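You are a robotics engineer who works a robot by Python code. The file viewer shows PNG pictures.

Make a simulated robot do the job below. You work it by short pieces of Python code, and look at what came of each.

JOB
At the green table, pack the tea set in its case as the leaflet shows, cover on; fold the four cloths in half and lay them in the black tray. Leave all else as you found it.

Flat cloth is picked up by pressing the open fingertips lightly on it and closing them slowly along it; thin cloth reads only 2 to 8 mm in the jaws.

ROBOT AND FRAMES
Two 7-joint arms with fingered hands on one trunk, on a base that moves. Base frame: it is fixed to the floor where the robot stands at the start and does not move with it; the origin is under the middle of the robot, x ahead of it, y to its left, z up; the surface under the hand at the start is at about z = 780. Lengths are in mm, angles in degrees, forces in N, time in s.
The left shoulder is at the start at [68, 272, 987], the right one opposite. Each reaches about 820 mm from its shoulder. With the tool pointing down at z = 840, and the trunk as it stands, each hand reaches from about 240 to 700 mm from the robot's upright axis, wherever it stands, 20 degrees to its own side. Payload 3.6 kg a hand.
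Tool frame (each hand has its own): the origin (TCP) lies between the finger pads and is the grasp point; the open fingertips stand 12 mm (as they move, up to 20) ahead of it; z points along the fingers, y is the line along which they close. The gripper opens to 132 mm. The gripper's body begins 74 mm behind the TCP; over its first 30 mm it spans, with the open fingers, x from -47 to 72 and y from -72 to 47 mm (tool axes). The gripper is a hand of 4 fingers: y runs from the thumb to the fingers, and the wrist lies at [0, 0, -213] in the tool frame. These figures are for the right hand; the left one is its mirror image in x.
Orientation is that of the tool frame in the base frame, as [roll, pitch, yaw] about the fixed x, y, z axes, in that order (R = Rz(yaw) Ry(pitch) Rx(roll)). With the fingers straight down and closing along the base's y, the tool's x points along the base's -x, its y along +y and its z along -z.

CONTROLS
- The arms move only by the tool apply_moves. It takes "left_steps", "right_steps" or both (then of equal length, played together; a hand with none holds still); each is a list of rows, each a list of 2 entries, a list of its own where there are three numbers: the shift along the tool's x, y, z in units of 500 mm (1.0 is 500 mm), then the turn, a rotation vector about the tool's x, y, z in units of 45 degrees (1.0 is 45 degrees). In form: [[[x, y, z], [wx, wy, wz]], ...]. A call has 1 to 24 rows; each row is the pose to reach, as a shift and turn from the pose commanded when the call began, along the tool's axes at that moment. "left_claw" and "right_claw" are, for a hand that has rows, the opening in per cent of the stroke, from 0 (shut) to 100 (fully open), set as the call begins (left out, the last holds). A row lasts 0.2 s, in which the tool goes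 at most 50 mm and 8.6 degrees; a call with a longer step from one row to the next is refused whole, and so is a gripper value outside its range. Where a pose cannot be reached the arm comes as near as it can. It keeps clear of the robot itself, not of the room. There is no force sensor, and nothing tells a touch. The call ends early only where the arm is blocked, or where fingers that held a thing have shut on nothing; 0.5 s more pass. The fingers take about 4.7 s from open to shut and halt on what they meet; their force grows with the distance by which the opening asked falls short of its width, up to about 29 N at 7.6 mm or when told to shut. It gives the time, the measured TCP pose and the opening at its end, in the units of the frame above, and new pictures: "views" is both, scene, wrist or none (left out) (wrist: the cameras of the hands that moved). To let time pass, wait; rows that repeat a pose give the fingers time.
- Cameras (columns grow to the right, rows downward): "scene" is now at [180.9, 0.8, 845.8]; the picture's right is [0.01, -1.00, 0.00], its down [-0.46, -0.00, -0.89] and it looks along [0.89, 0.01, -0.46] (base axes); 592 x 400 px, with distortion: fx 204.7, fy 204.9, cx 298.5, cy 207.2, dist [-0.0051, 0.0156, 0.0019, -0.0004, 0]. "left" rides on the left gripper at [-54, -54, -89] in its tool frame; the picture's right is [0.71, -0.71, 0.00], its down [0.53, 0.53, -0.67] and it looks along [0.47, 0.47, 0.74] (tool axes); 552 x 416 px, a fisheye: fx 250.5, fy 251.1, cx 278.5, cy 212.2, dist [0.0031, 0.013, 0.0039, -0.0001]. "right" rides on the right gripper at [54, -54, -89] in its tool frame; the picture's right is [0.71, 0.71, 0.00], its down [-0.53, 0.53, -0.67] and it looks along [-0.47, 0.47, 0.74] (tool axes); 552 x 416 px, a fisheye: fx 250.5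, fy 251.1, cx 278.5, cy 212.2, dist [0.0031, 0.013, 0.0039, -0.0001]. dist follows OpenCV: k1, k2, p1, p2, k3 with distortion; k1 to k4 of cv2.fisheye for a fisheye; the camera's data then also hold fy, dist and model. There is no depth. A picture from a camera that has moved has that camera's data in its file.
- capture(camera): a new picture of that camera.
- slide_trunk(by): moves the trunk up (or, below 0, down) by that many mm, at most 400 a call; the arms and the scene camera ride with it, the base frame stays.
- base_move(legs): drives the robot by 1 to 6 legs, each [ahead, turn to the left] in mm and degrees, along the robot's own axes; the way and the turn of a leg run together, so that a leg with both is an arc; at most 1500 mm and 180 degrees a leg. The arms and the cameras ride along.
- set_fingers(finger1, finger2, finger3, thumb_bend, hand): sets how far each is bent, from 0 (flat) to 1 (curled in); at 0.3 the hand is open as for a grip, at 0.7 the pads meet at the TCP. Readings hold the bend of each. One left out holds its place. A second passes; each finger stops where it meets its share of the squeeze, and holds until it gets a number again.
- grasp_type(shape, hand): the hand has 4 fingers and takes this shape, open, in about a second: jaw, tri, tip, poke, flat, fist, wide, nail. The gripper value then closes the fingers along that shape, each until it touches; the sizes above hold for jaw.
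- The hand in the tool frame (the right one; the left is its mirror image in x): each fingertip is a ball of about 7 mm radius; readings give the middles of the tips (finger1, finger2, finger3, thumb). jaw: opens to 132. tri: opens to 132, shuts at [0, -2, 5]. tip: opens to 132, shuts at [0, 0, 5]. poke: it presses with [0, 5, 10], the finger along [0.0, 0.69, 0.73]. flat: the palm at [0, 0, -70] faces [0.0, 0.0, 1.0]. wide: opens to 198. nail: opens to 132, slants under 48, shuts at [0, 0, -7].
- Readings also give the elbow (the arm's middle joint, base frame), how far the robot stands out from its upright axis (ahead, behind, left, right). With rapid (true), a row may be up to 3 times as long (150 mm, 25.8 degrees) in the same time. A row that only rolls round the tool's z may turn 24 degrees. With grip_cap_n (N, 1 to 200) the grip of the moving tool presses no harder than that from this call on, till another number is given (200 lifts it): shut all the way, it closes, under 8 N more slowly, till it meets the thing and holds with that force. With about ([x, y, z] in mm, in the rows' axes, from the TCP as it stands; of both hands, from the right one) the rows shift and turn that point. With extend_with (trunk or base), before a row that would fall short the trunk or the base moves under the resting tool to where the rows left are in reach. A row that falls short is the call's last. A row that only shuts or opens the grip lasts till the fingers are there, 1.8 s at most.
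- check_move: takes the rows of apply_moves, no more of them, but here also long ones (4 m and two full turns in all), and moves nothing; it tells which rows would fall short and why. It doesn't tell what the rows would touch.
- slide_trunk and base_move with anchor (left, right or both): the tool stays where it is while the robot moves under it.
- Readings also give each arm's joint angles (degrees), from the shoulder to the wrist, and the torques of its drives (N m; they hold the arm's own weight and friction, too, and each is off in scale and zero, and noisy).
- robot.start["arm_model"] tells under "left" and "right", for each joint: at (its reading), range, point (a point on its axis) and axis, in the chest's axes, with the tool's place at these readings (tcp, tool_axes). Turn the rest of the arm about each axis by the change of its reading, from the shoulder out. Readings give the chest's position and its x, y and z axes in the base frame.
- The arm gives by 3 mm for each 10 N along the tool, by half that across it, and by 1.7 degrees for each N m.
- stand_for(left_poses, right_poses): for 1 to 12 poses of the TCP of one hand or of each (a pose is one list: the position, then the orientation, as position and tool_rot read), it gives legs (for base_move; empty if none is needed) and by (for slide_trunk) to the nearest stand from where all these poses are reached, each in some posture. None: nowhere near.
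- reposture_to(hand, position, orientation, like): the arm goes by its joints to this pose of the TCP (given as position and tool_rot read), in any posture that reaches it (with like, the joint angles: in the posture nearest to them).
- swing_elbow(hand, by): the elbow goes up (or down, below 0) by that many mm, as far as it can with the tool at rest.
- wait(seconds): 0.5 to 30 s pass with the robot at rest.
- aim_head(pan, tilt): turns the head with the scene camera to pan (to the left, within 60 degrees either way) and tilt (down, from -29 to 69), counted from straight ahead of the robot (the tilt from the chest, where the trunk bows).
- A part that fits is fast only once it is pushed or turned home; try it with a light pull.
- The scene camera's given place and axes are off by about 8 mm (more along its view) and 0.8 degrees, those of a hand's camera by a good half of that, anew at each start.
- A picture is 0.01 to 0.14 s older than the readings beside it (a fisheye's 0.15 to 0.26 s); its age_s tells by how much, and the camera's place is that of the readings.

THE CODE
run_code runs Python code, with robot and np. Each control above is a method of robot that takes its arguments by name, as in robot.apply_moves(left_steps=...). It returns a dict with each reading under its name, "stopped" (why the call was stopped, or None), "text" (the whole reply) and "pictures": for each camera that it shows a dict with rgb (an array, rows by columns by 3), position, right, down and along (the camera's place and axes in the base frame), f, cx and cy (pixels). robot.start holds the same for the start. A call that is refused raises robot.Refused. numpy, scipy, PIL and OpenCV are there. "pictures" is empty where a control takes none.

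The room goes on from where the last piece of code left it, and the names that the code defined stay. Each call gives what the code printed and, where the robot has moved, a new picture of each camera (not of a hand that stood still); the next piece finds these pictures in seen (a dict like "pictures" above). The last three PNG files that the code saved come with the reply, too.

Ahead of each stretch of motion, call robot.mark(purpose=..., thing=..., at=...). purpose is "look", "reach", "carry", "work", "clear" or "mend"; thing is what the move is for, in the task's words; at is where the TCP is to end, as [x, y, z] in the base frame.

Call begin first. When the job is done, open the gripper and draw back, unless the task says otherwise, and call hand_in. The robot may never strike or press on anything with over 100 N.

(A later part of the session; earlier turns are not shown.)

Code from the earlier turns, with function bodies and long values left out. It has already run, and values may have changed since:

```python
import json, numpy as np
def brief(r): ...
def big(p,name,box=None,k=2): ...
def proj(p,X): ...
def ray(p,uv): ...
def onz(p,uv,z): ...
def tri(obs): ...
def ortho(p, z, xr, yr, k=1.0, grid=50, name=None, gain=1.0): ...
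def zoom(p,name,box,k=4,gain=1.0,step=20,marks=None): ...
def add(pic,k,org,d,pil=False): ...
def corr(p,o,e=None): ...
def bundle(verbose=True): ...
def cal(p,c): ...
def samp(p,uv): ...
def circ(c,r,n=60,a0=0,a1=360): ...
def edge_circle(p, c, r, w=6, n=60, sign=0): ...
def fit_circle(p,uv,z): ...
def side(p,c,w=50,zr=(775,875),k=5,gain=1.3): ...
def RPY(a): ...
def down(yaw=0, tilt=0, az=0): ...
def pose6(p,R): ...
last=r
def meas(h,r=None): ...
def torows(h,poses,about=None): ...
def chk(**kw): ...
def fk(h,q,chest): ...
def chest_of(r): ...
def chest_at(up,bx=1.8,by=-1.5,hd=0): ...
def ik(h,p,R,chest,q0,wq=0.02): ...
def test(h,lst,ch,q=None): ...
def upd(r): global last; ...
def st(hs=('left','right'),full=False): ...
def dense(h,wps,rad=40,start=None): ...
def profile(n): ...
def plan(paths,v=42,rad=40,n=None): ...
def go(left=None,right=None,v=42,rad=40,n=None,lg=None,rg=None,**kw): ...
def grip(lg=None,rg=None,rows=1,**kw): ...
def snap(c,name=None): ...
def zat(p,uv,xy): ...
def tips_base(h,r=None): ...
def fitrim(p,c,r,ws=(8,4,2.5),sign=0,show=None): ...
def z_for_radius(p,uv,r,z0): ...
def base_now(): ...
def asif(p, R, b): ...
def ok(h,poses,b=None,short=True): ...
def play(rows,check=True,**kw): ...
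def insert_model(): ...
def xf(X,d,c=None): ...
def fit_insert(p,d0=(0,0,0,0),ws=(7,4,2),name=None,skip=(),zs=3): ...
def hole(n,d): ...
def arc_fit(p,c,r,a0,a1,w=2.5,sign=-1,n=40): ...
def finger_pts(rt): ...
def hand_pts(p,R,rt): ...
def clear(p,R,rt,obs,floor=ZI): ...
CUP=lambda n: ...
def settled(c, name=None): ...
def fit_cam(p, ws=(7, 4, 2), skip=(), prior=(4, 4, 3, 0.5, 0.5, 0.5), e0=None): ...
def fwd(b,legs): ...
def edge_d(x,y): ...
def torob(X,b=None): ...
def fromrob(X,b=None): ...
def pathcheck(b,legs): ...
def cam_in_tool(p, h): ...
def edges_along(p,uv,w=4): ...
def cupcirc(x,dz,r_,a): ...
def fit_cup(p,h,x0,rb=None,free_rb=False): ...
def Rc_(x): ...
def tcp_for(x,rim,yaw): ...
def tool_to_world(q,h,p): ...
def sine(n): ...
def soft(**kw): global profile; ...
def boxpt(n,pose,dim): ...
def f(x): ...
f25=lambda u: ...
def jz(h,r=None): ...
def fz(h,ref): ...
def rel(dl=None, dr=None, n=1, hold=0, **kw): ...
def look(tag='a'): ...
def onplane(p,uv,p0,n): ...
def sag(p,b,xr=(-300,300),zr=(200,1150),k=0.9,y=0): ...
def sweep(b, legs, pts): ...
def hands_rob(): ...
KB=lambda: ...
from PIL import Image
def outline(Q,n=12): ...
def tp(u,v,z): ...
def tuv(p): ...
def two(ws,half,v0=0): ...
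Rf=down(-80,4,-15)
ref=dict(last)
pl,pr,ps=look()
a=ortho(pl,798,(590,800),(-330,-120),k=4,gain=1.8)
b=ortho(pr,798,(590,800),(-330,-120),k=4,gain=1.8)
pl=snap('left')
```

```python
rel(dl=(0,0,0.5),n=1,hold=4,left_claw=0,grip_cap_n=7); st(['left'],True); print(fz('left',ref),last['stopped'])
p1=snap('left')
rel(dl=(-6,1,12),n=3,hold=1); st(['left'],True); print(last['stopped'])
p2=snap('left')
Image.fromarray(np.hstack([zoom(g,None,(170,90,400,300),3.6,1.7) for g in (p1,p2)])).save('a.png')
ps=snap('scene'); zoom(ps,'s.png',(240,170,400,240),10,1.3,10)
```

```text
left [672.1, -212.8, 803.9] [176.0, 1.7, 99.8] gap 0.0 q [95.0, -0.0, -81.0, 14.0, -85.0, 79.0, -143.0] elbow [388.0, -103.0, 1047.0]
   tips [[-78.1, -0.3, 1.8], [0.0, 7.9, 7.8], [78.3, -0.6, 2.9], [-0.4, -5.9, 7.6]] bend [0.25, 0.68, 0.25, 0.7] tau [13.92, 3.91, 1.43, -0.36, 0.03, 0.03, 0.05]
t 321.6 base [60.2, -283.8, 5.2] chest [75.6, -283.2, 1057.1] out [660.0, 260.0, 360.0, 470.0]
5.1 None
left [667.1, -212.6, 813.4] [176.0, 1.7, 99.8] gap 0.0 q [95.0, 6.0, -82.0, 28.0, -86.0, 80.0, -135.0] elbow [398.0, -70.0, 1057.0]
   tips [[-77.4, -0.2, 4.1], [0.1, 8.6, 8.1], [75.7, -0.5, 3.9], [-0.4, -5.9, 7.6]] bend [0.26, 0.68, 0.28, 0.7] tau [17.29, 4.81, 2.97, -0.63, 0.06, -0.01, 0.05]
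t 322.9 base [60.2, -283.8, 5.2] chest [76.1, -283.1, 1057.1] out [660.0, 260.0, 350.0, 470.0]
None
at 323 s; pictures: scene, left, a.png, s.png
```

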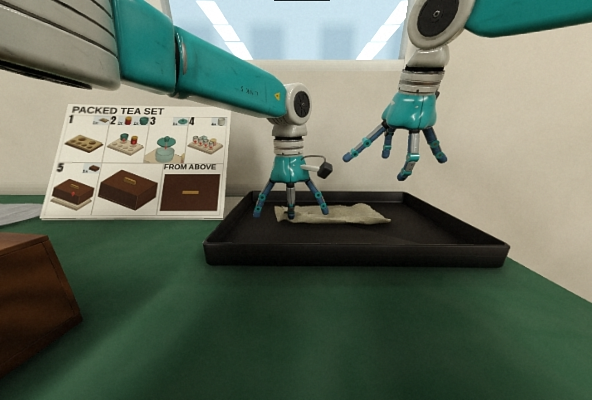

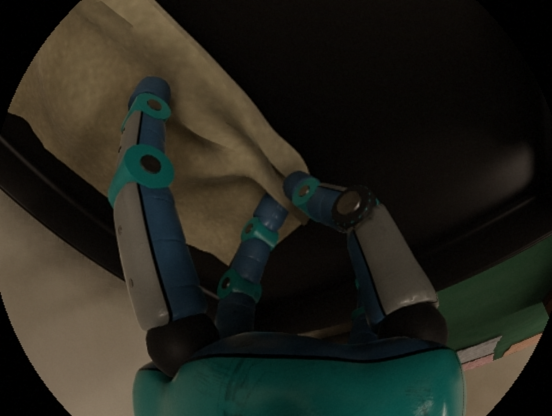

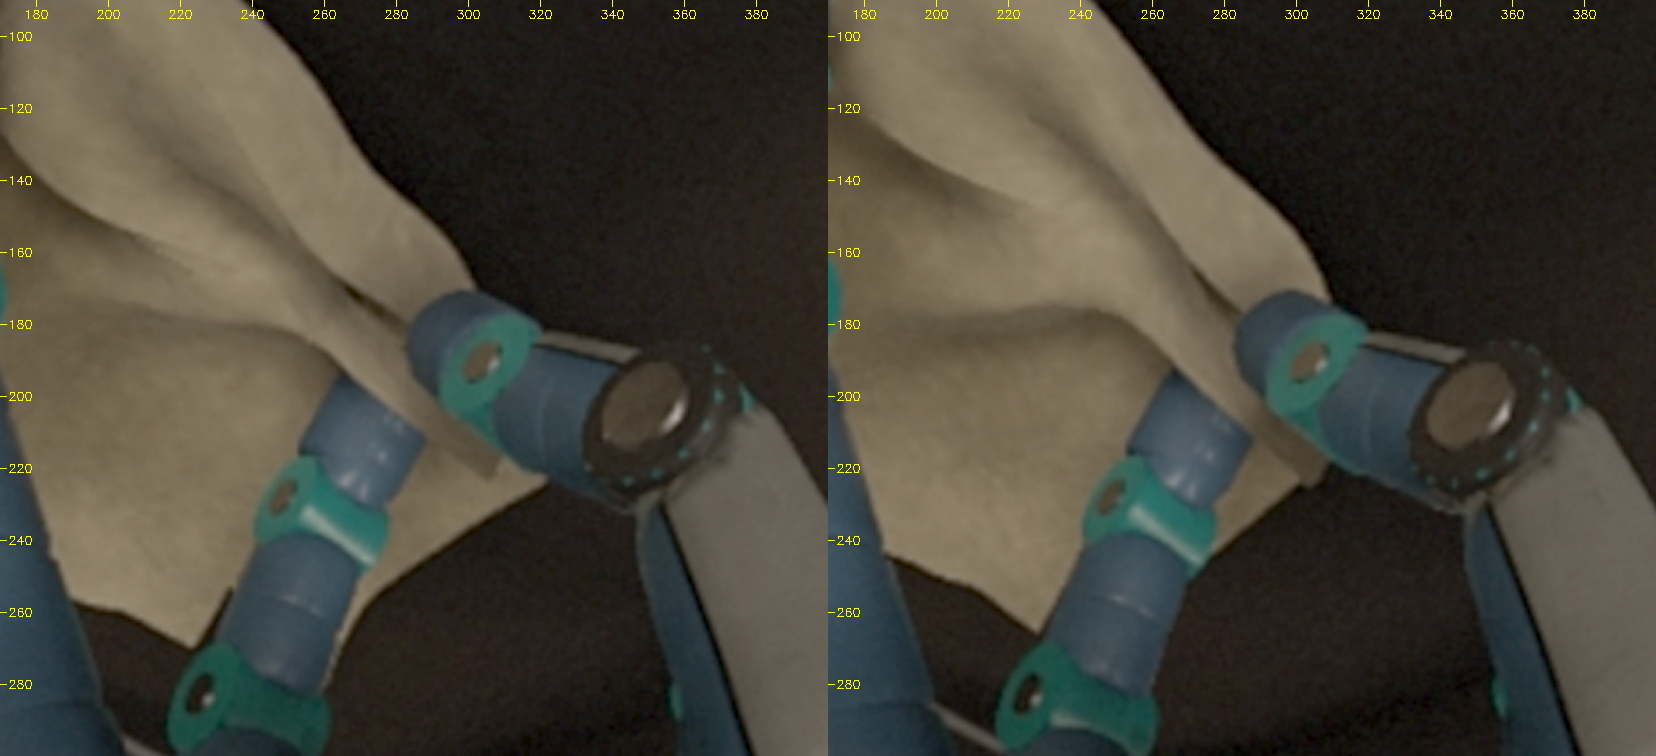

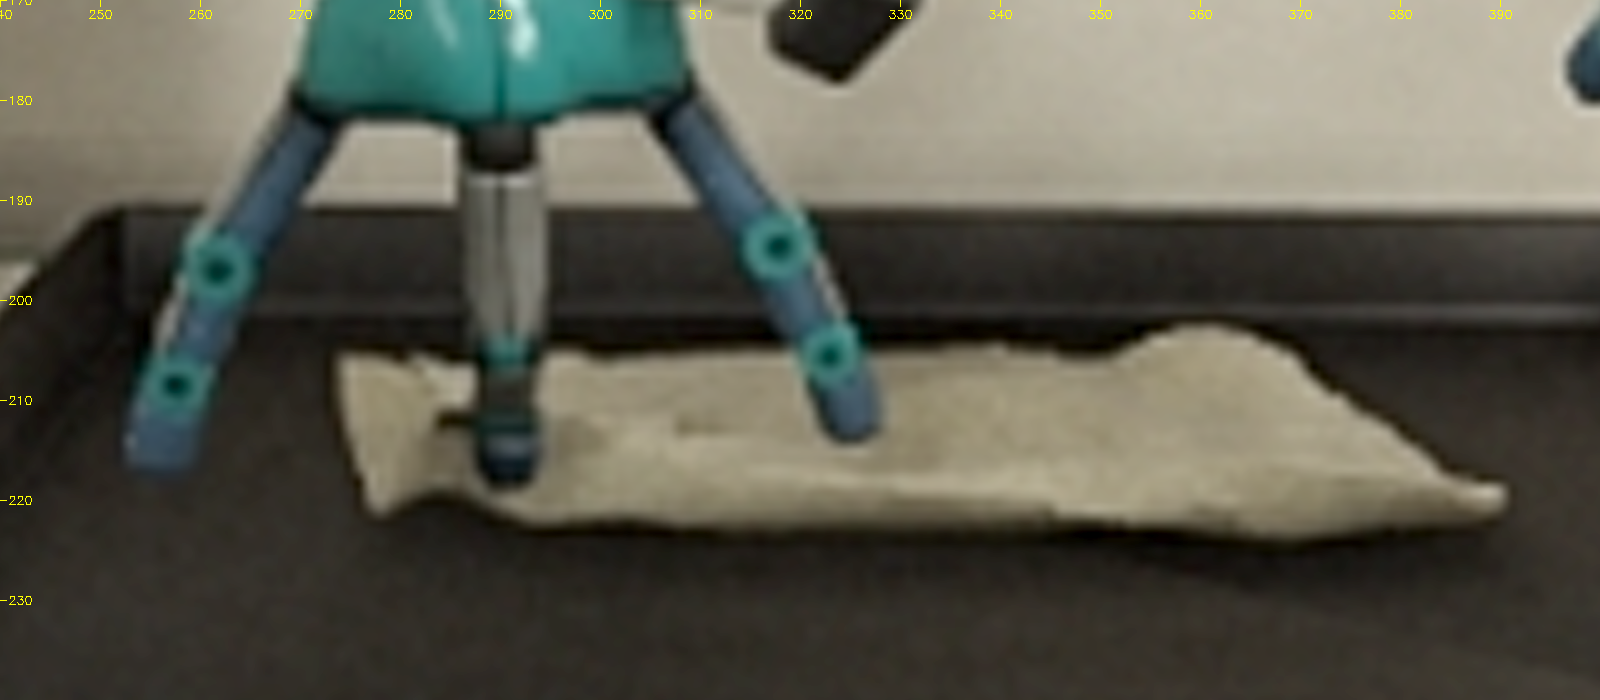

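```python
pl=p2; pr=snap('right')
a=ortho(pl,793,(600,830),(-440,-120),k=2.8,gain=1.8); b=ortho(pr,797,(600,830),(-440,-120),k=2.8,gain=1.8)
Image.fromarray(np.hstack([a,b])).save('o.png')
for uv,z in [((273.6,205.3),790),((281,205.3),794),((277.3,221.5),790),((283,219.5),792),((293,222.3),790)]: print(uv,np.round(onz(ps,uv,z)))
print(np.round(onz(pl,(228,266),794)))
```

```text
(273.6, 205.3) [ 776. -148.  790.]
(281, 205.3) [ 767. -170.  794.]
(277.3, 221.5) [ 663. -180.  790.]
(283, 219.5) [ 671. -192.  792.]
(293, 222.3) [ 662. -216.  790.]
[ 755. -168.  794.]
at 323 s; pictures: o.png
```

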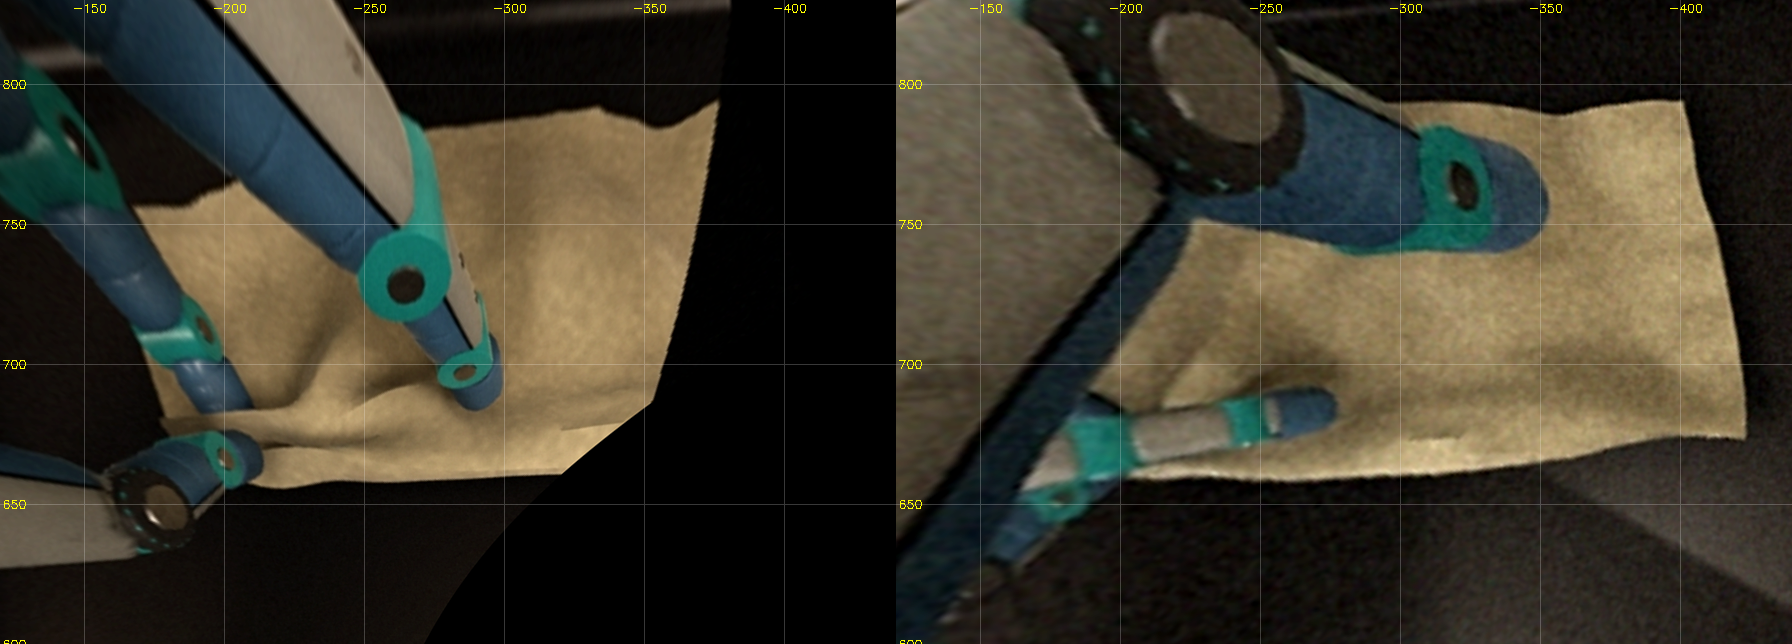

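```python
Rg=down(-80,22,10)
soft(left=[((659,-212,814),Rg)],v=14)
robot.mark(purpose='clear',thing='cream cloth',at=[640,-200,930])
grip(lg=24,grip_cap_n=30)
go(left=[((655,-211,850),Rg),((650,-200,930),down(-85,20,5))],v=24,lg=40,hold=2)
pl,pr,ps=look()
a=ortho(pl,795,(600,830),(-440,-120),k=2.8,gain=1.8); b=ortho(pr,797,(600,830),(-440,-120),k=2.8,gain=1.8)
Image.fromarray(np.hstack([a,b])).save('o.png')
zoom(ps,'s.png',(240,170,400,240),10,1.3,10); st()
```

```text
left [649.1, -200.2, 929.6] [159.8, 0.0, 94.7] gap 37.4 q [106.0, 28.0, -86.0, 70.0, -91.0, 75.0, -115.0] elbow [396.0, 21.0, 1151.0]
right [677.5, -415.7, 924.7] [-160.3, 0.2, -85.3] gap 77.3 q [87.0, 47.0, -64.0, 84.0, 75.0, -86.0, -125.0] elbow [437.0, -655.0, 1090.0]
t 328.9 base [60.2, -283.8, 5.2] chest [76.0, -283.1, 1057.7] out [660.0, 260.0, 350.0, 470.0]
at 329 s; pictures: scene, left, a.png, o.png, s.png
```

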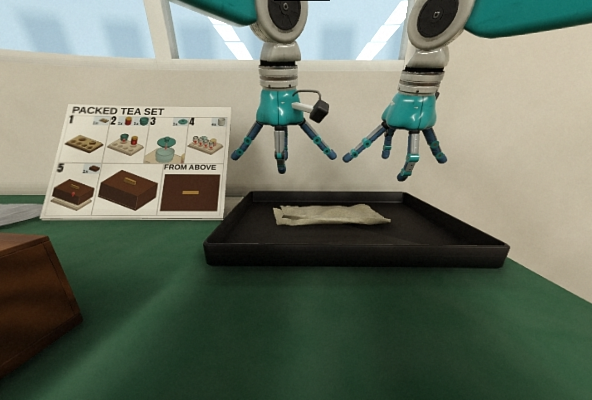

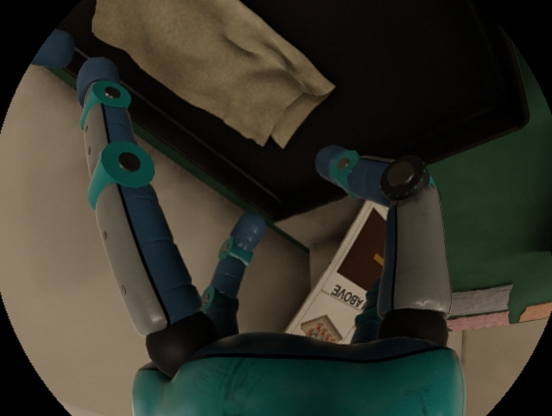

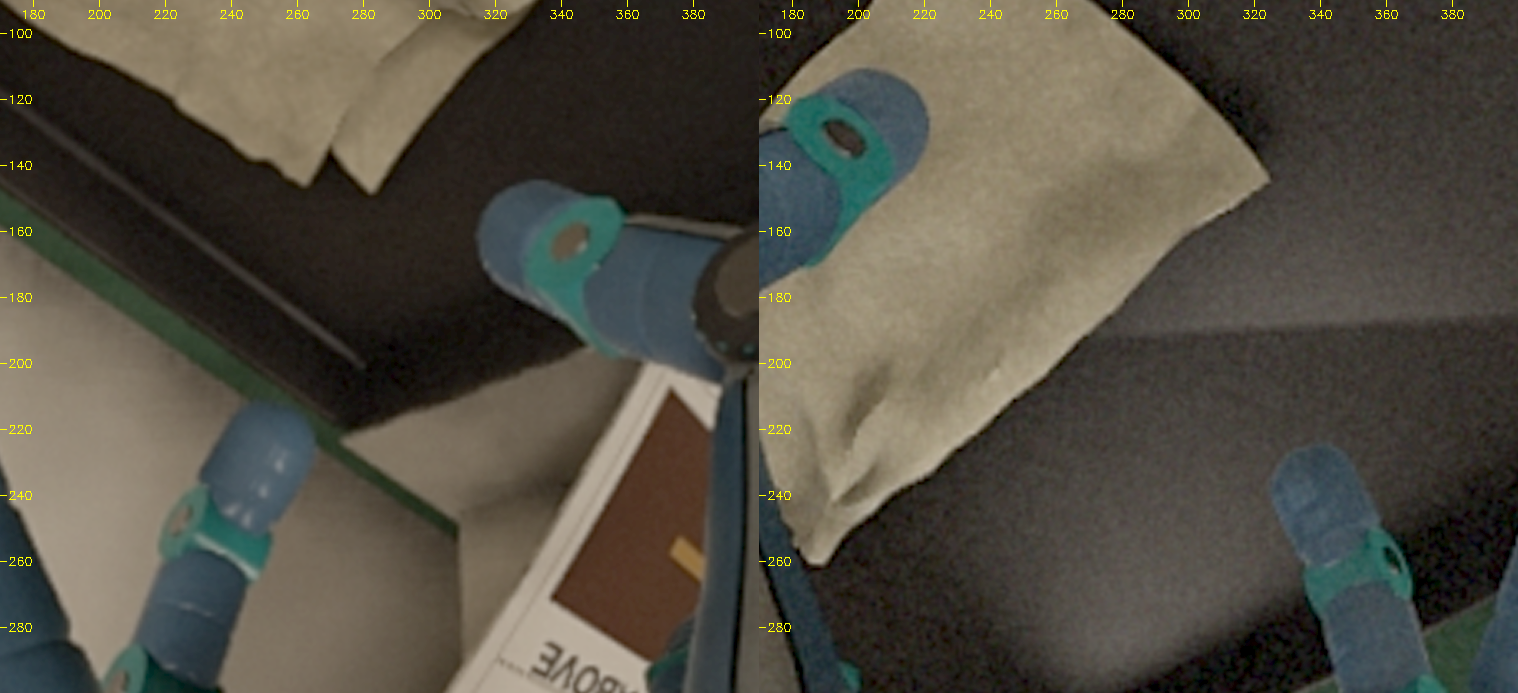

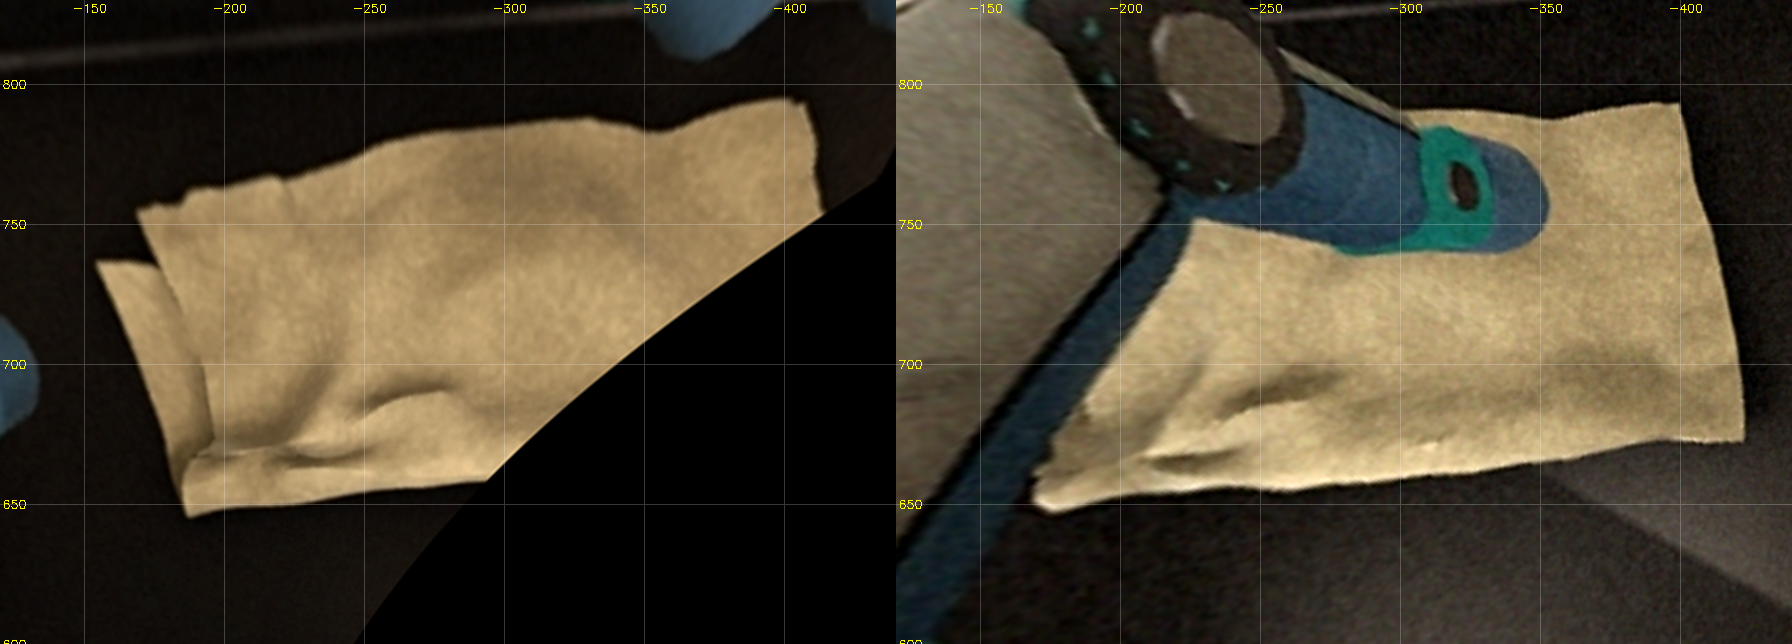

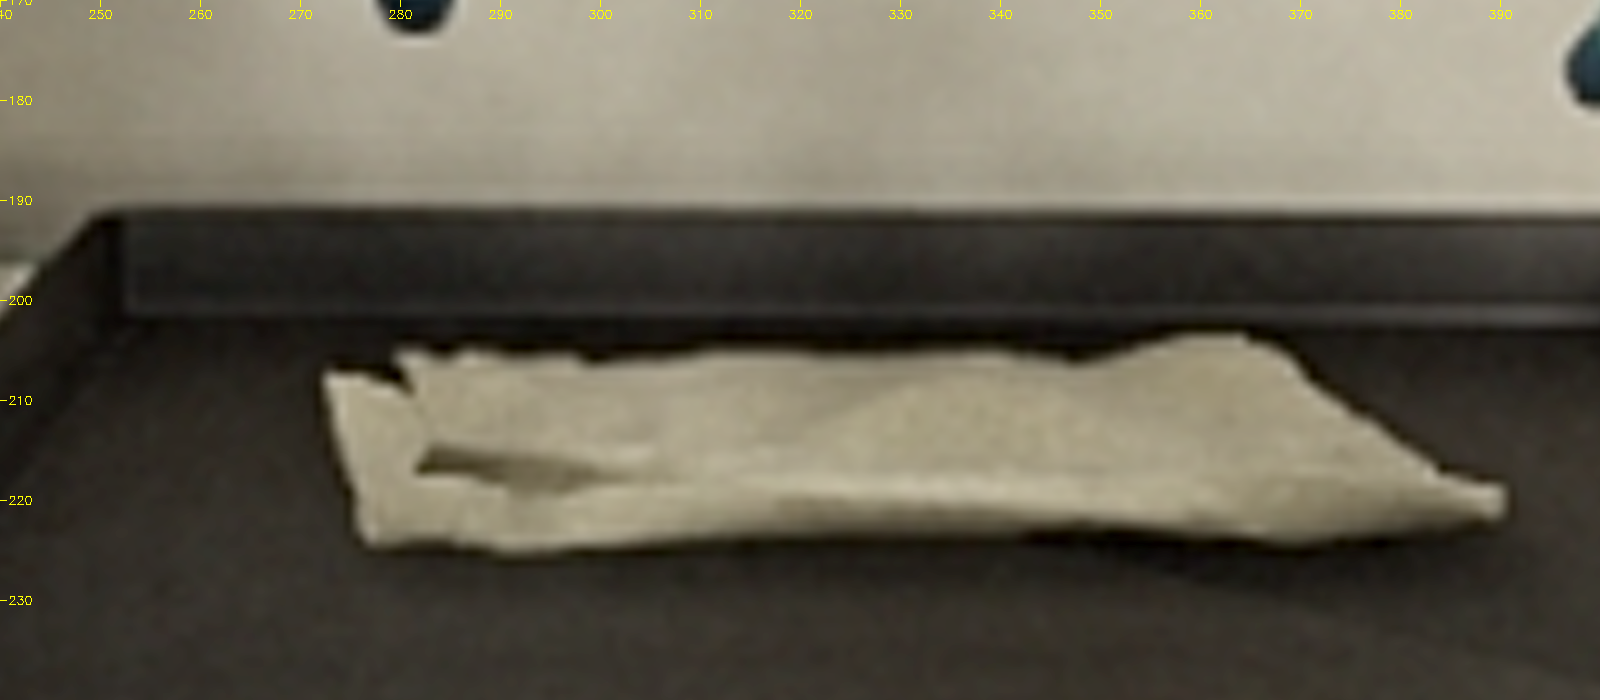

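```python
from scipy.optimize import least_squares
def route(b,goal,first,rad=110,sgn=1):
    # first: fixed opening leg; then turn, straight, and a closing arc onto the goal
    def legs(q): return [list(first),[0,q[0]],[q[1],0],[abs(np.radians(q[2]))*rad,q[2]]]
    def res(q):
        e=fwd(b,legs(q))[-1]; return [e[0]-goal[0],e[1]-goal[1],(e[2]-goal[2])*5]
    q=least_squares(res,[60*sgn,700,-90*sgn]).x
    return [[round(float(a),1),round(float(c),1)] for a,c in legs(q)]
b=base_now()
lg_=route(b,(-70,516,3),(-170,30),rad=60); print(lg_,pathcheck(b,lg_))
def robpose(ahead,half,z,lean,b=None,v0=0):
    b=base_now() if b is None else b
    f=lambda s:np.array([*fromrob((ahead,v0+s*half,0),b)[:2],z])
    return (f(1),down(b[2]-90,lean,b[2])),(f(-1),down(b[2]+90,lean,b[2]))
a_,b_=robpose(450,112,965,8); print(a_[0],b_[0],ok('left',[a_]),ok('right',[b_]))
for z,l,ah in [(1050,20,450),(1050,30,450),(1050,25,420),(1050,10,450)]:
    a_,b_=robpose(ah,103,z,l); print(z,l,ah,ok('left',[a_]),'|',ok('right',[b_]))
```

```text
[[-170.0, 30.0], [0.0, 56.9], [796.2, 0.0], [93.3, -89.1]] ([[-98.0, -342.0, 35.0], [-98.0, -342.0, 92.0], [-127.0, 454.0, 92.0], [-70.0, 516.0, 3.0]], 'leg clearance', 71, 'min edge d', 162)
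[ 498.1971304  -131.47628627  965.        ] [ 518.49882836 -354.55439156  965.        ] every row is in reach every row is in reach
1050 20 450 every row is in reach | every row is in reach
1050 30 450 every row is in reach | every row is in reach
1050 25 420 every row is in reach | every row is in reach
1050 10 450 every row is in reach | every row is in reach
at 329 s; pictures: scene
```

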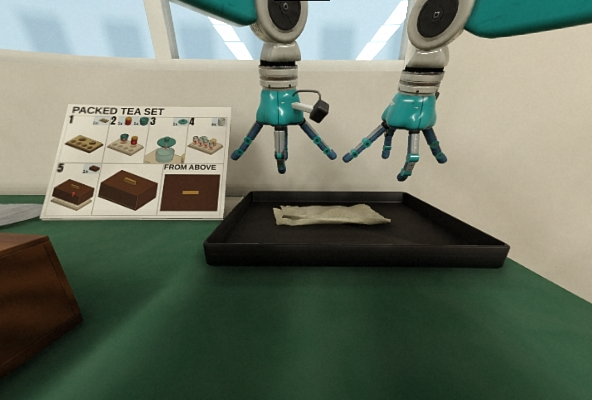

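```python
a_,b_=robpose(450,112,975,8)
robot.mark(purpose='reach',thing='grey cloth',at=[380,540,975])
go(left=[a_],right=[b_],v=36,lg=38,rg=38)
r=upd(robot.base_move(legs=lg_)); print(r['stopped'])
r=upd(robot.aim_head(pan=0,tilt=28))
st()
pl,pr,ps=look()
ortho(ps,788,(130,800),(280,1000),k=1.6,name='o.png',gain=1.2)
Image.fromarray(ps['rgb']).resize((1480,1000),Image.LANCZOS).save('s.png')
```

```text
None
left [383.8, 687.2, 975.6] [172.0, 0.0, 91.7] gap 36.6 q [109.0, 50.0, -81.0, 105.0, -77.0, 84.0, -103.0] elbow [252.0, 958.0, 1196.0]
right [391.5, 463.5, 974.3] [-171.9, -0.3, -88.3] gap 38.0 q [92.0, 44.0, -59.0, 104.0, 92.0, -102.0, -101.0] elbow [296.0, 190.0, 1118.0]
t 345.0 base [-60.7, 560.1, 1.5] chest [-46.1, 562.8, 1057.9] out [510.0, 260.0, 450.0, 450.0]
at 345 s; pictures: scene, right, left, a.png, o.png, s.png
```

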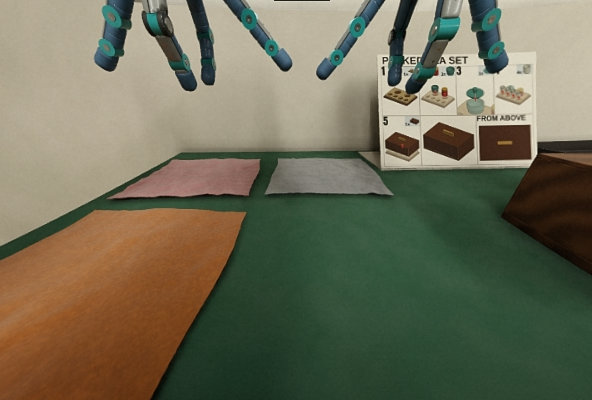

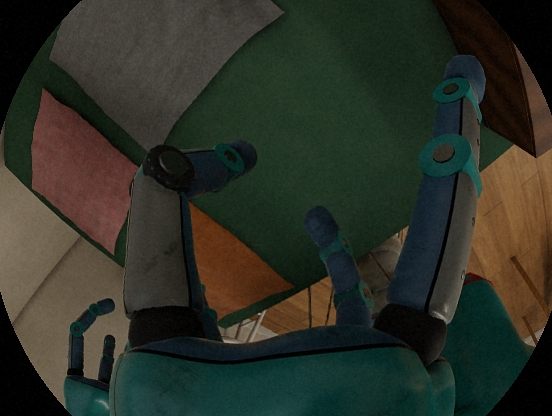

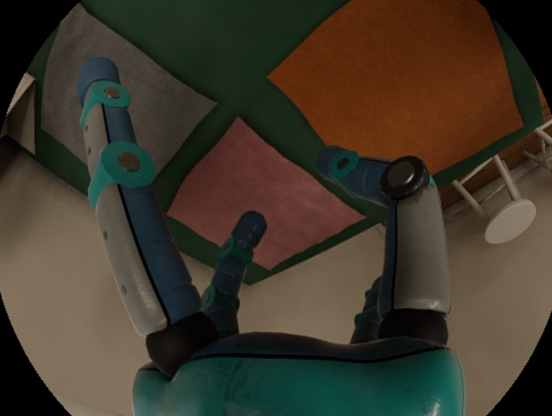

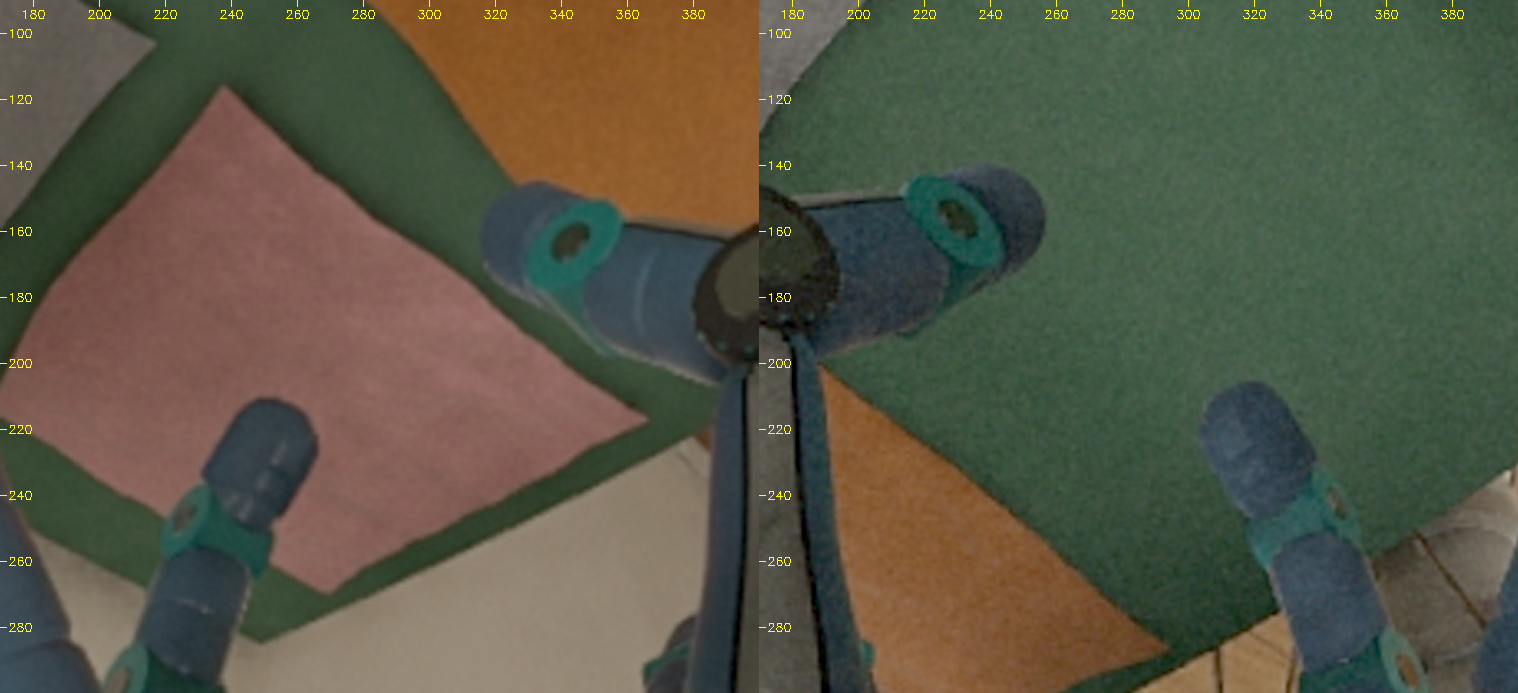

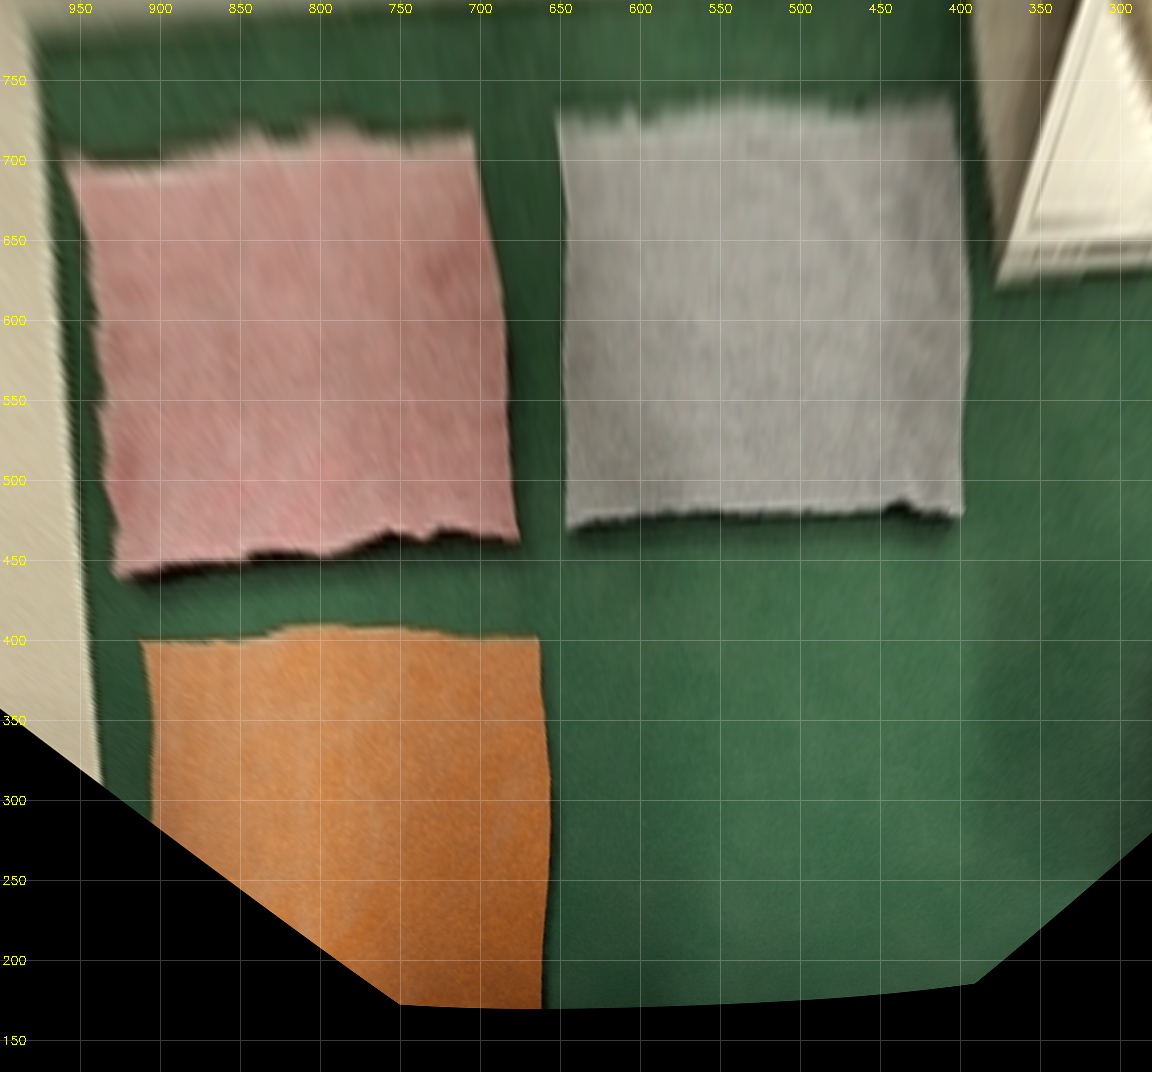

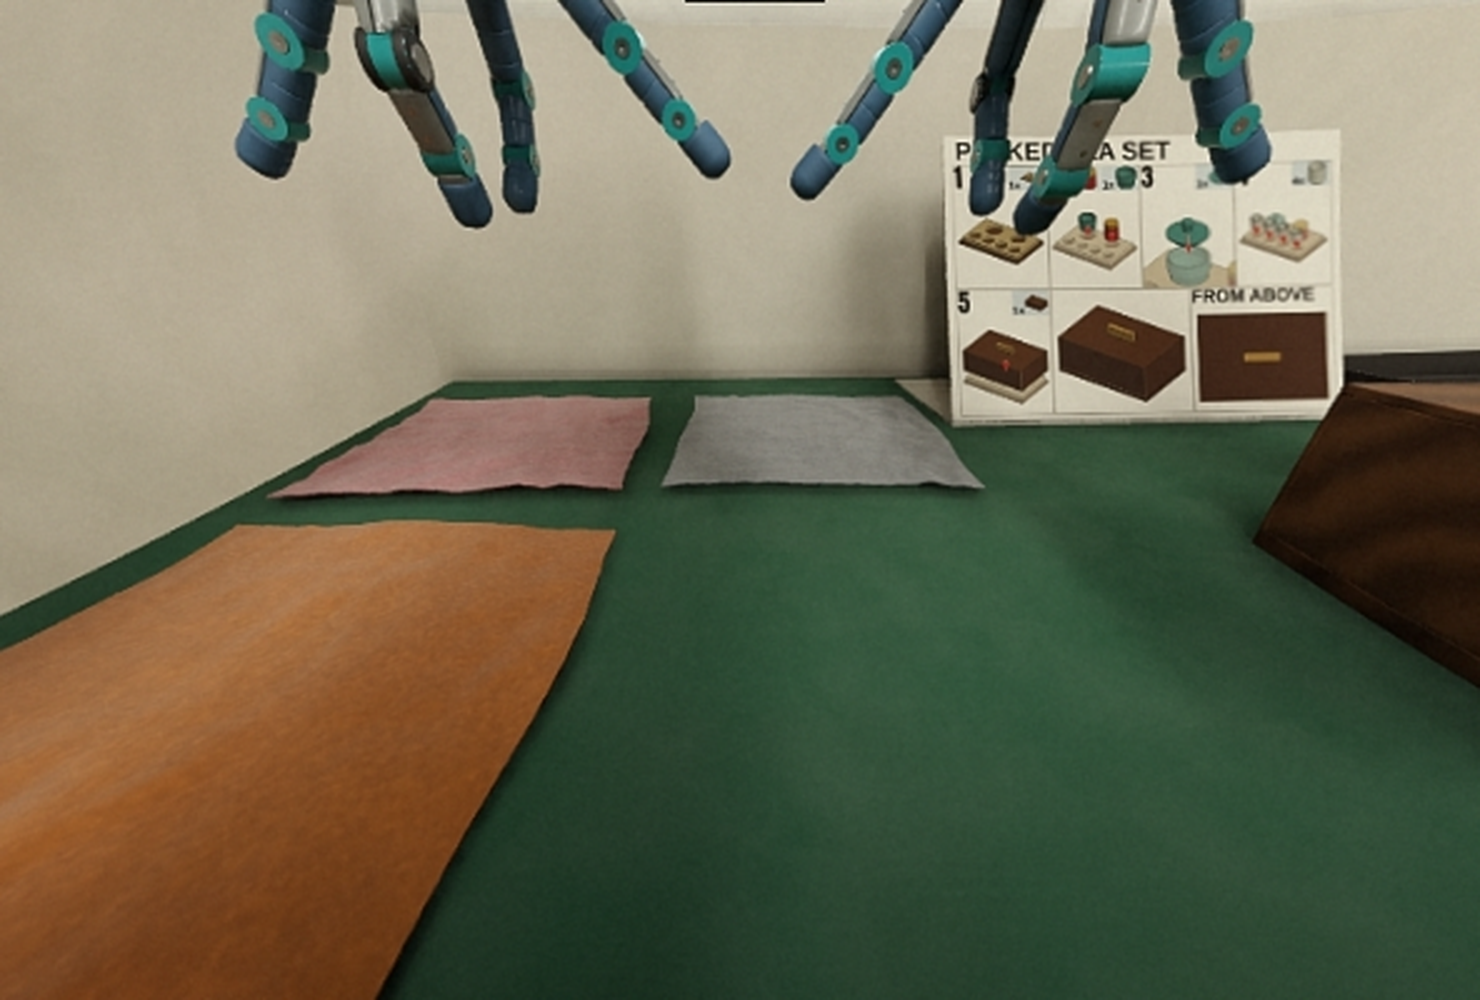

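```python
st()
b=base_now()
for legs in ([[55,-4]],[[58,-7]]):
    b2=fwd(b,legs)[-1]; print(legs,pathcheck(b,legs))
    print(ok('left',[((595,626,850),down(-88,6,0)),((595,626,795),down(-88))],b2),'|',ok('right',[((602,420,850),down(80,6,10)),((602,420,795),down(80))],b2))
a=ortho(pl,788,(430,770),(360,700),k=2.6,gain=1.9); c=ortho(pr,788,(430,770),(360,700),k=2.6,gain=2.2)
Image.fromarray(np.hstack([a,c])).save('o.png')
```

```text
left [383.8, 687.2, 975.6] [172.0, 0.0, 91.7] gap 36.6 q [109.0, 50.0, -81.0, 105.0, -77.0, 84.0, -103.0] elbow [252.0, 958.0, 1196.0]
right [391.5, 463.5, 974.3] [-171.9, -0.3, -88.3] gap 38.0 q [92.0, 44.0, -59.0, 104.0, 92.0, -102.0, -101.0] elbow [296.0, 190.0, 1118.0]
t 345.0 base [-60.7, 560.1, 1.5] chest [-46.1, 562.8, 1057.9] out [510.0, 260.0, 450.0, 450.0]
[[55, -4]] ([[-6.0, 560.0, -2.0]], 'leg clearance', 83, 'min edge d', 145)
every row is in reach | every row is in reach
[[58, -7]] ([[-3.0, 558.0, -5.0]], 'leg clearance', 84, 'min edge d', 142)
every row is in reach | every row is in reach
at 345 s; pictures: scene, o.png
```

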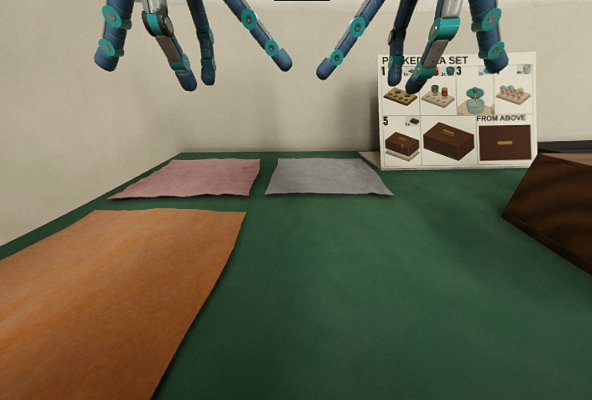

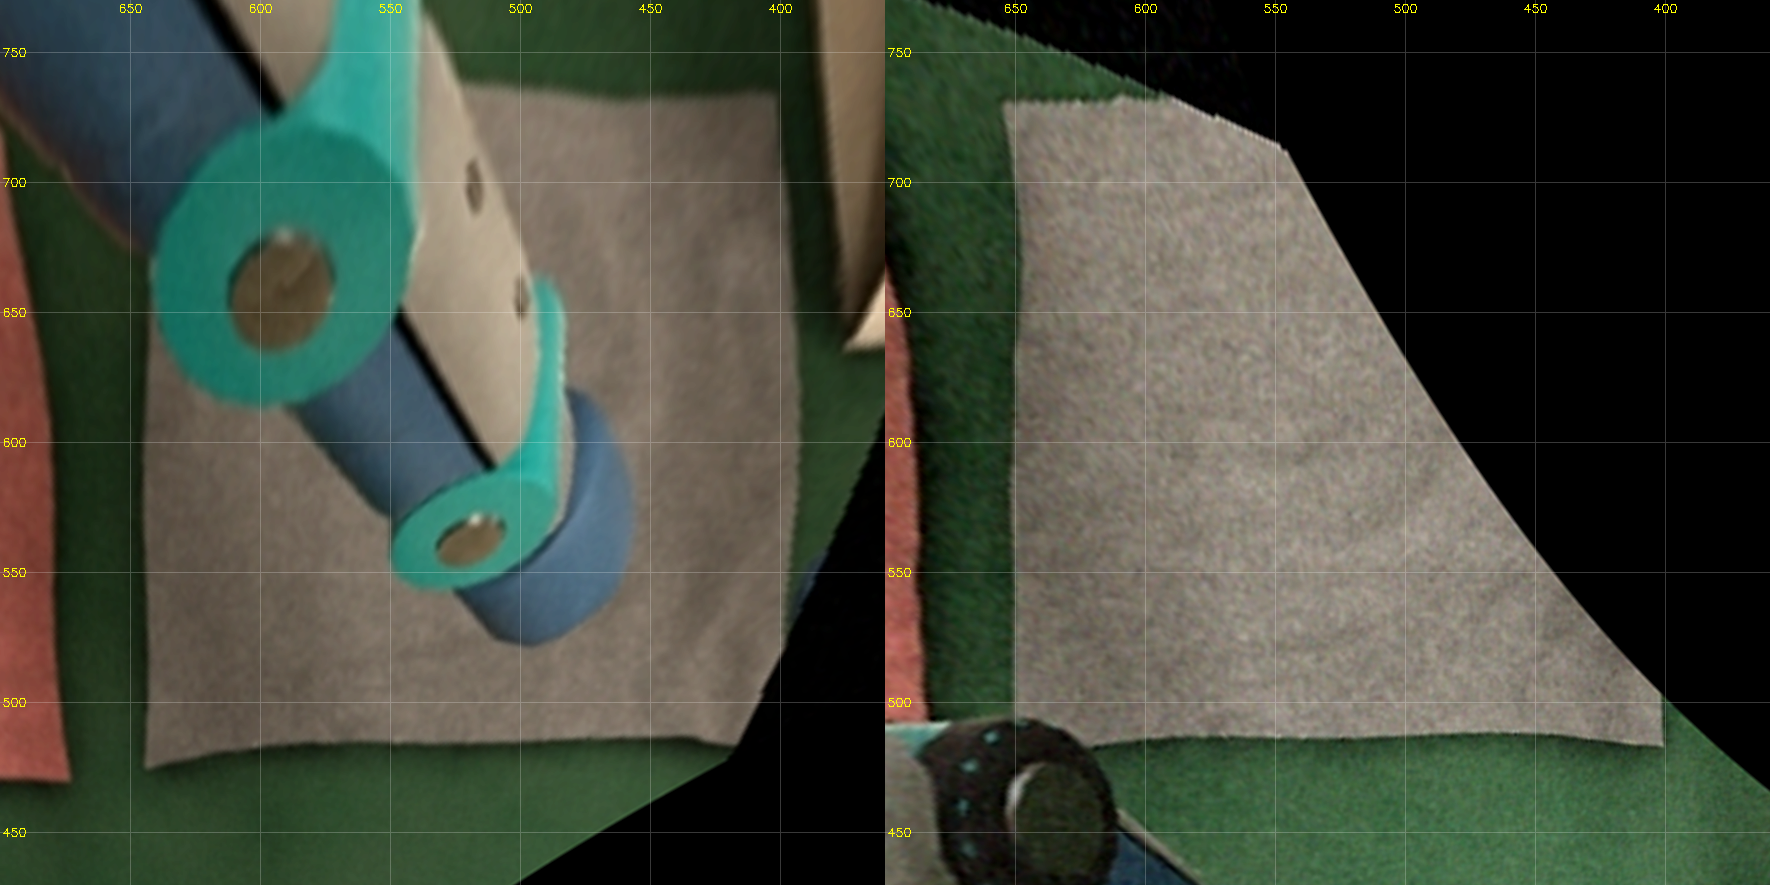

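```python
robot.mark(purpose='reach',thing='grey cloth',at=[605,521,795])
r=upd(robot.base_move(legs=[[55,-4]])); print(r['stopped'],base_now())
RLg,RRg=down(-88),down(78)
go(left=[((585,626,880),down(-88,4,0)),((602,623,830),RLg)],right=[((588,420,880),down(80,4,0)),((607,419,830),RRg)],v=30,hold=2,grip_cap_n=7)
st(full=True)
pl,pr,ps=look()
a=ortho(pl,788,(450,760),(500,740),k=3,gain=1.9); c=ortho(pr,788,(450,760),(320,560),k=3,gain=2.2)
Image.fromarray(np.hstack([a,c])).save('o.png')
zoom(ps,'s.png',(180,40,480,220),5,1.2,20)
```

```text
None [ -8.5 564.1  -2.2]
left [602.2, 623.0, 829.4] [-180.0, 0.0, 92.0] gap 36.6 q [95.0, 18.0, -85.0, 41.0, -80.0, 83.0, -136.0] elbow [370.0, 795.0, 1076.0]
   tips [[-96.1, 0.8, -8.8], [0.6, 25.9, 5.9], [93.4, -0.3, -7.6], [0.3, -25.9, 5.7]] bend [0.05, 0.58, 0.08, 0.59] tau [17.53, 5.14, 3.7, -0.64, 0.06, 0.04, 0.05]
right [606.6, 419.3, 829.9] [-180.0, 0.1, -102.1] gap 38.0 q [88.0, 20.0, -66.0, 40.0, 82.0, -90.0, -134.0] elbow [350.0, 282.0, 1049.0]
   tips [[93.2, -0.4, -6.2], [0.4, 26.0, 4.8], [-89.3, -0.6, -3.2], [0.1, -26.1, 4.7]] bend [0.08, 0.59, 0.11, 0.58] tau [15.99, 5.43, 4.27, 0.89, 0.0, -0.01, 0.09]
t 349.6 base [-8.6, 564.1, -2.2] chest [8.9, 562.9, 1057.7] out [690.0, 260.0, 340.0, 350.0]
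at 350 s; pictures: scene, right, left, a.png, o.png, s.png
```

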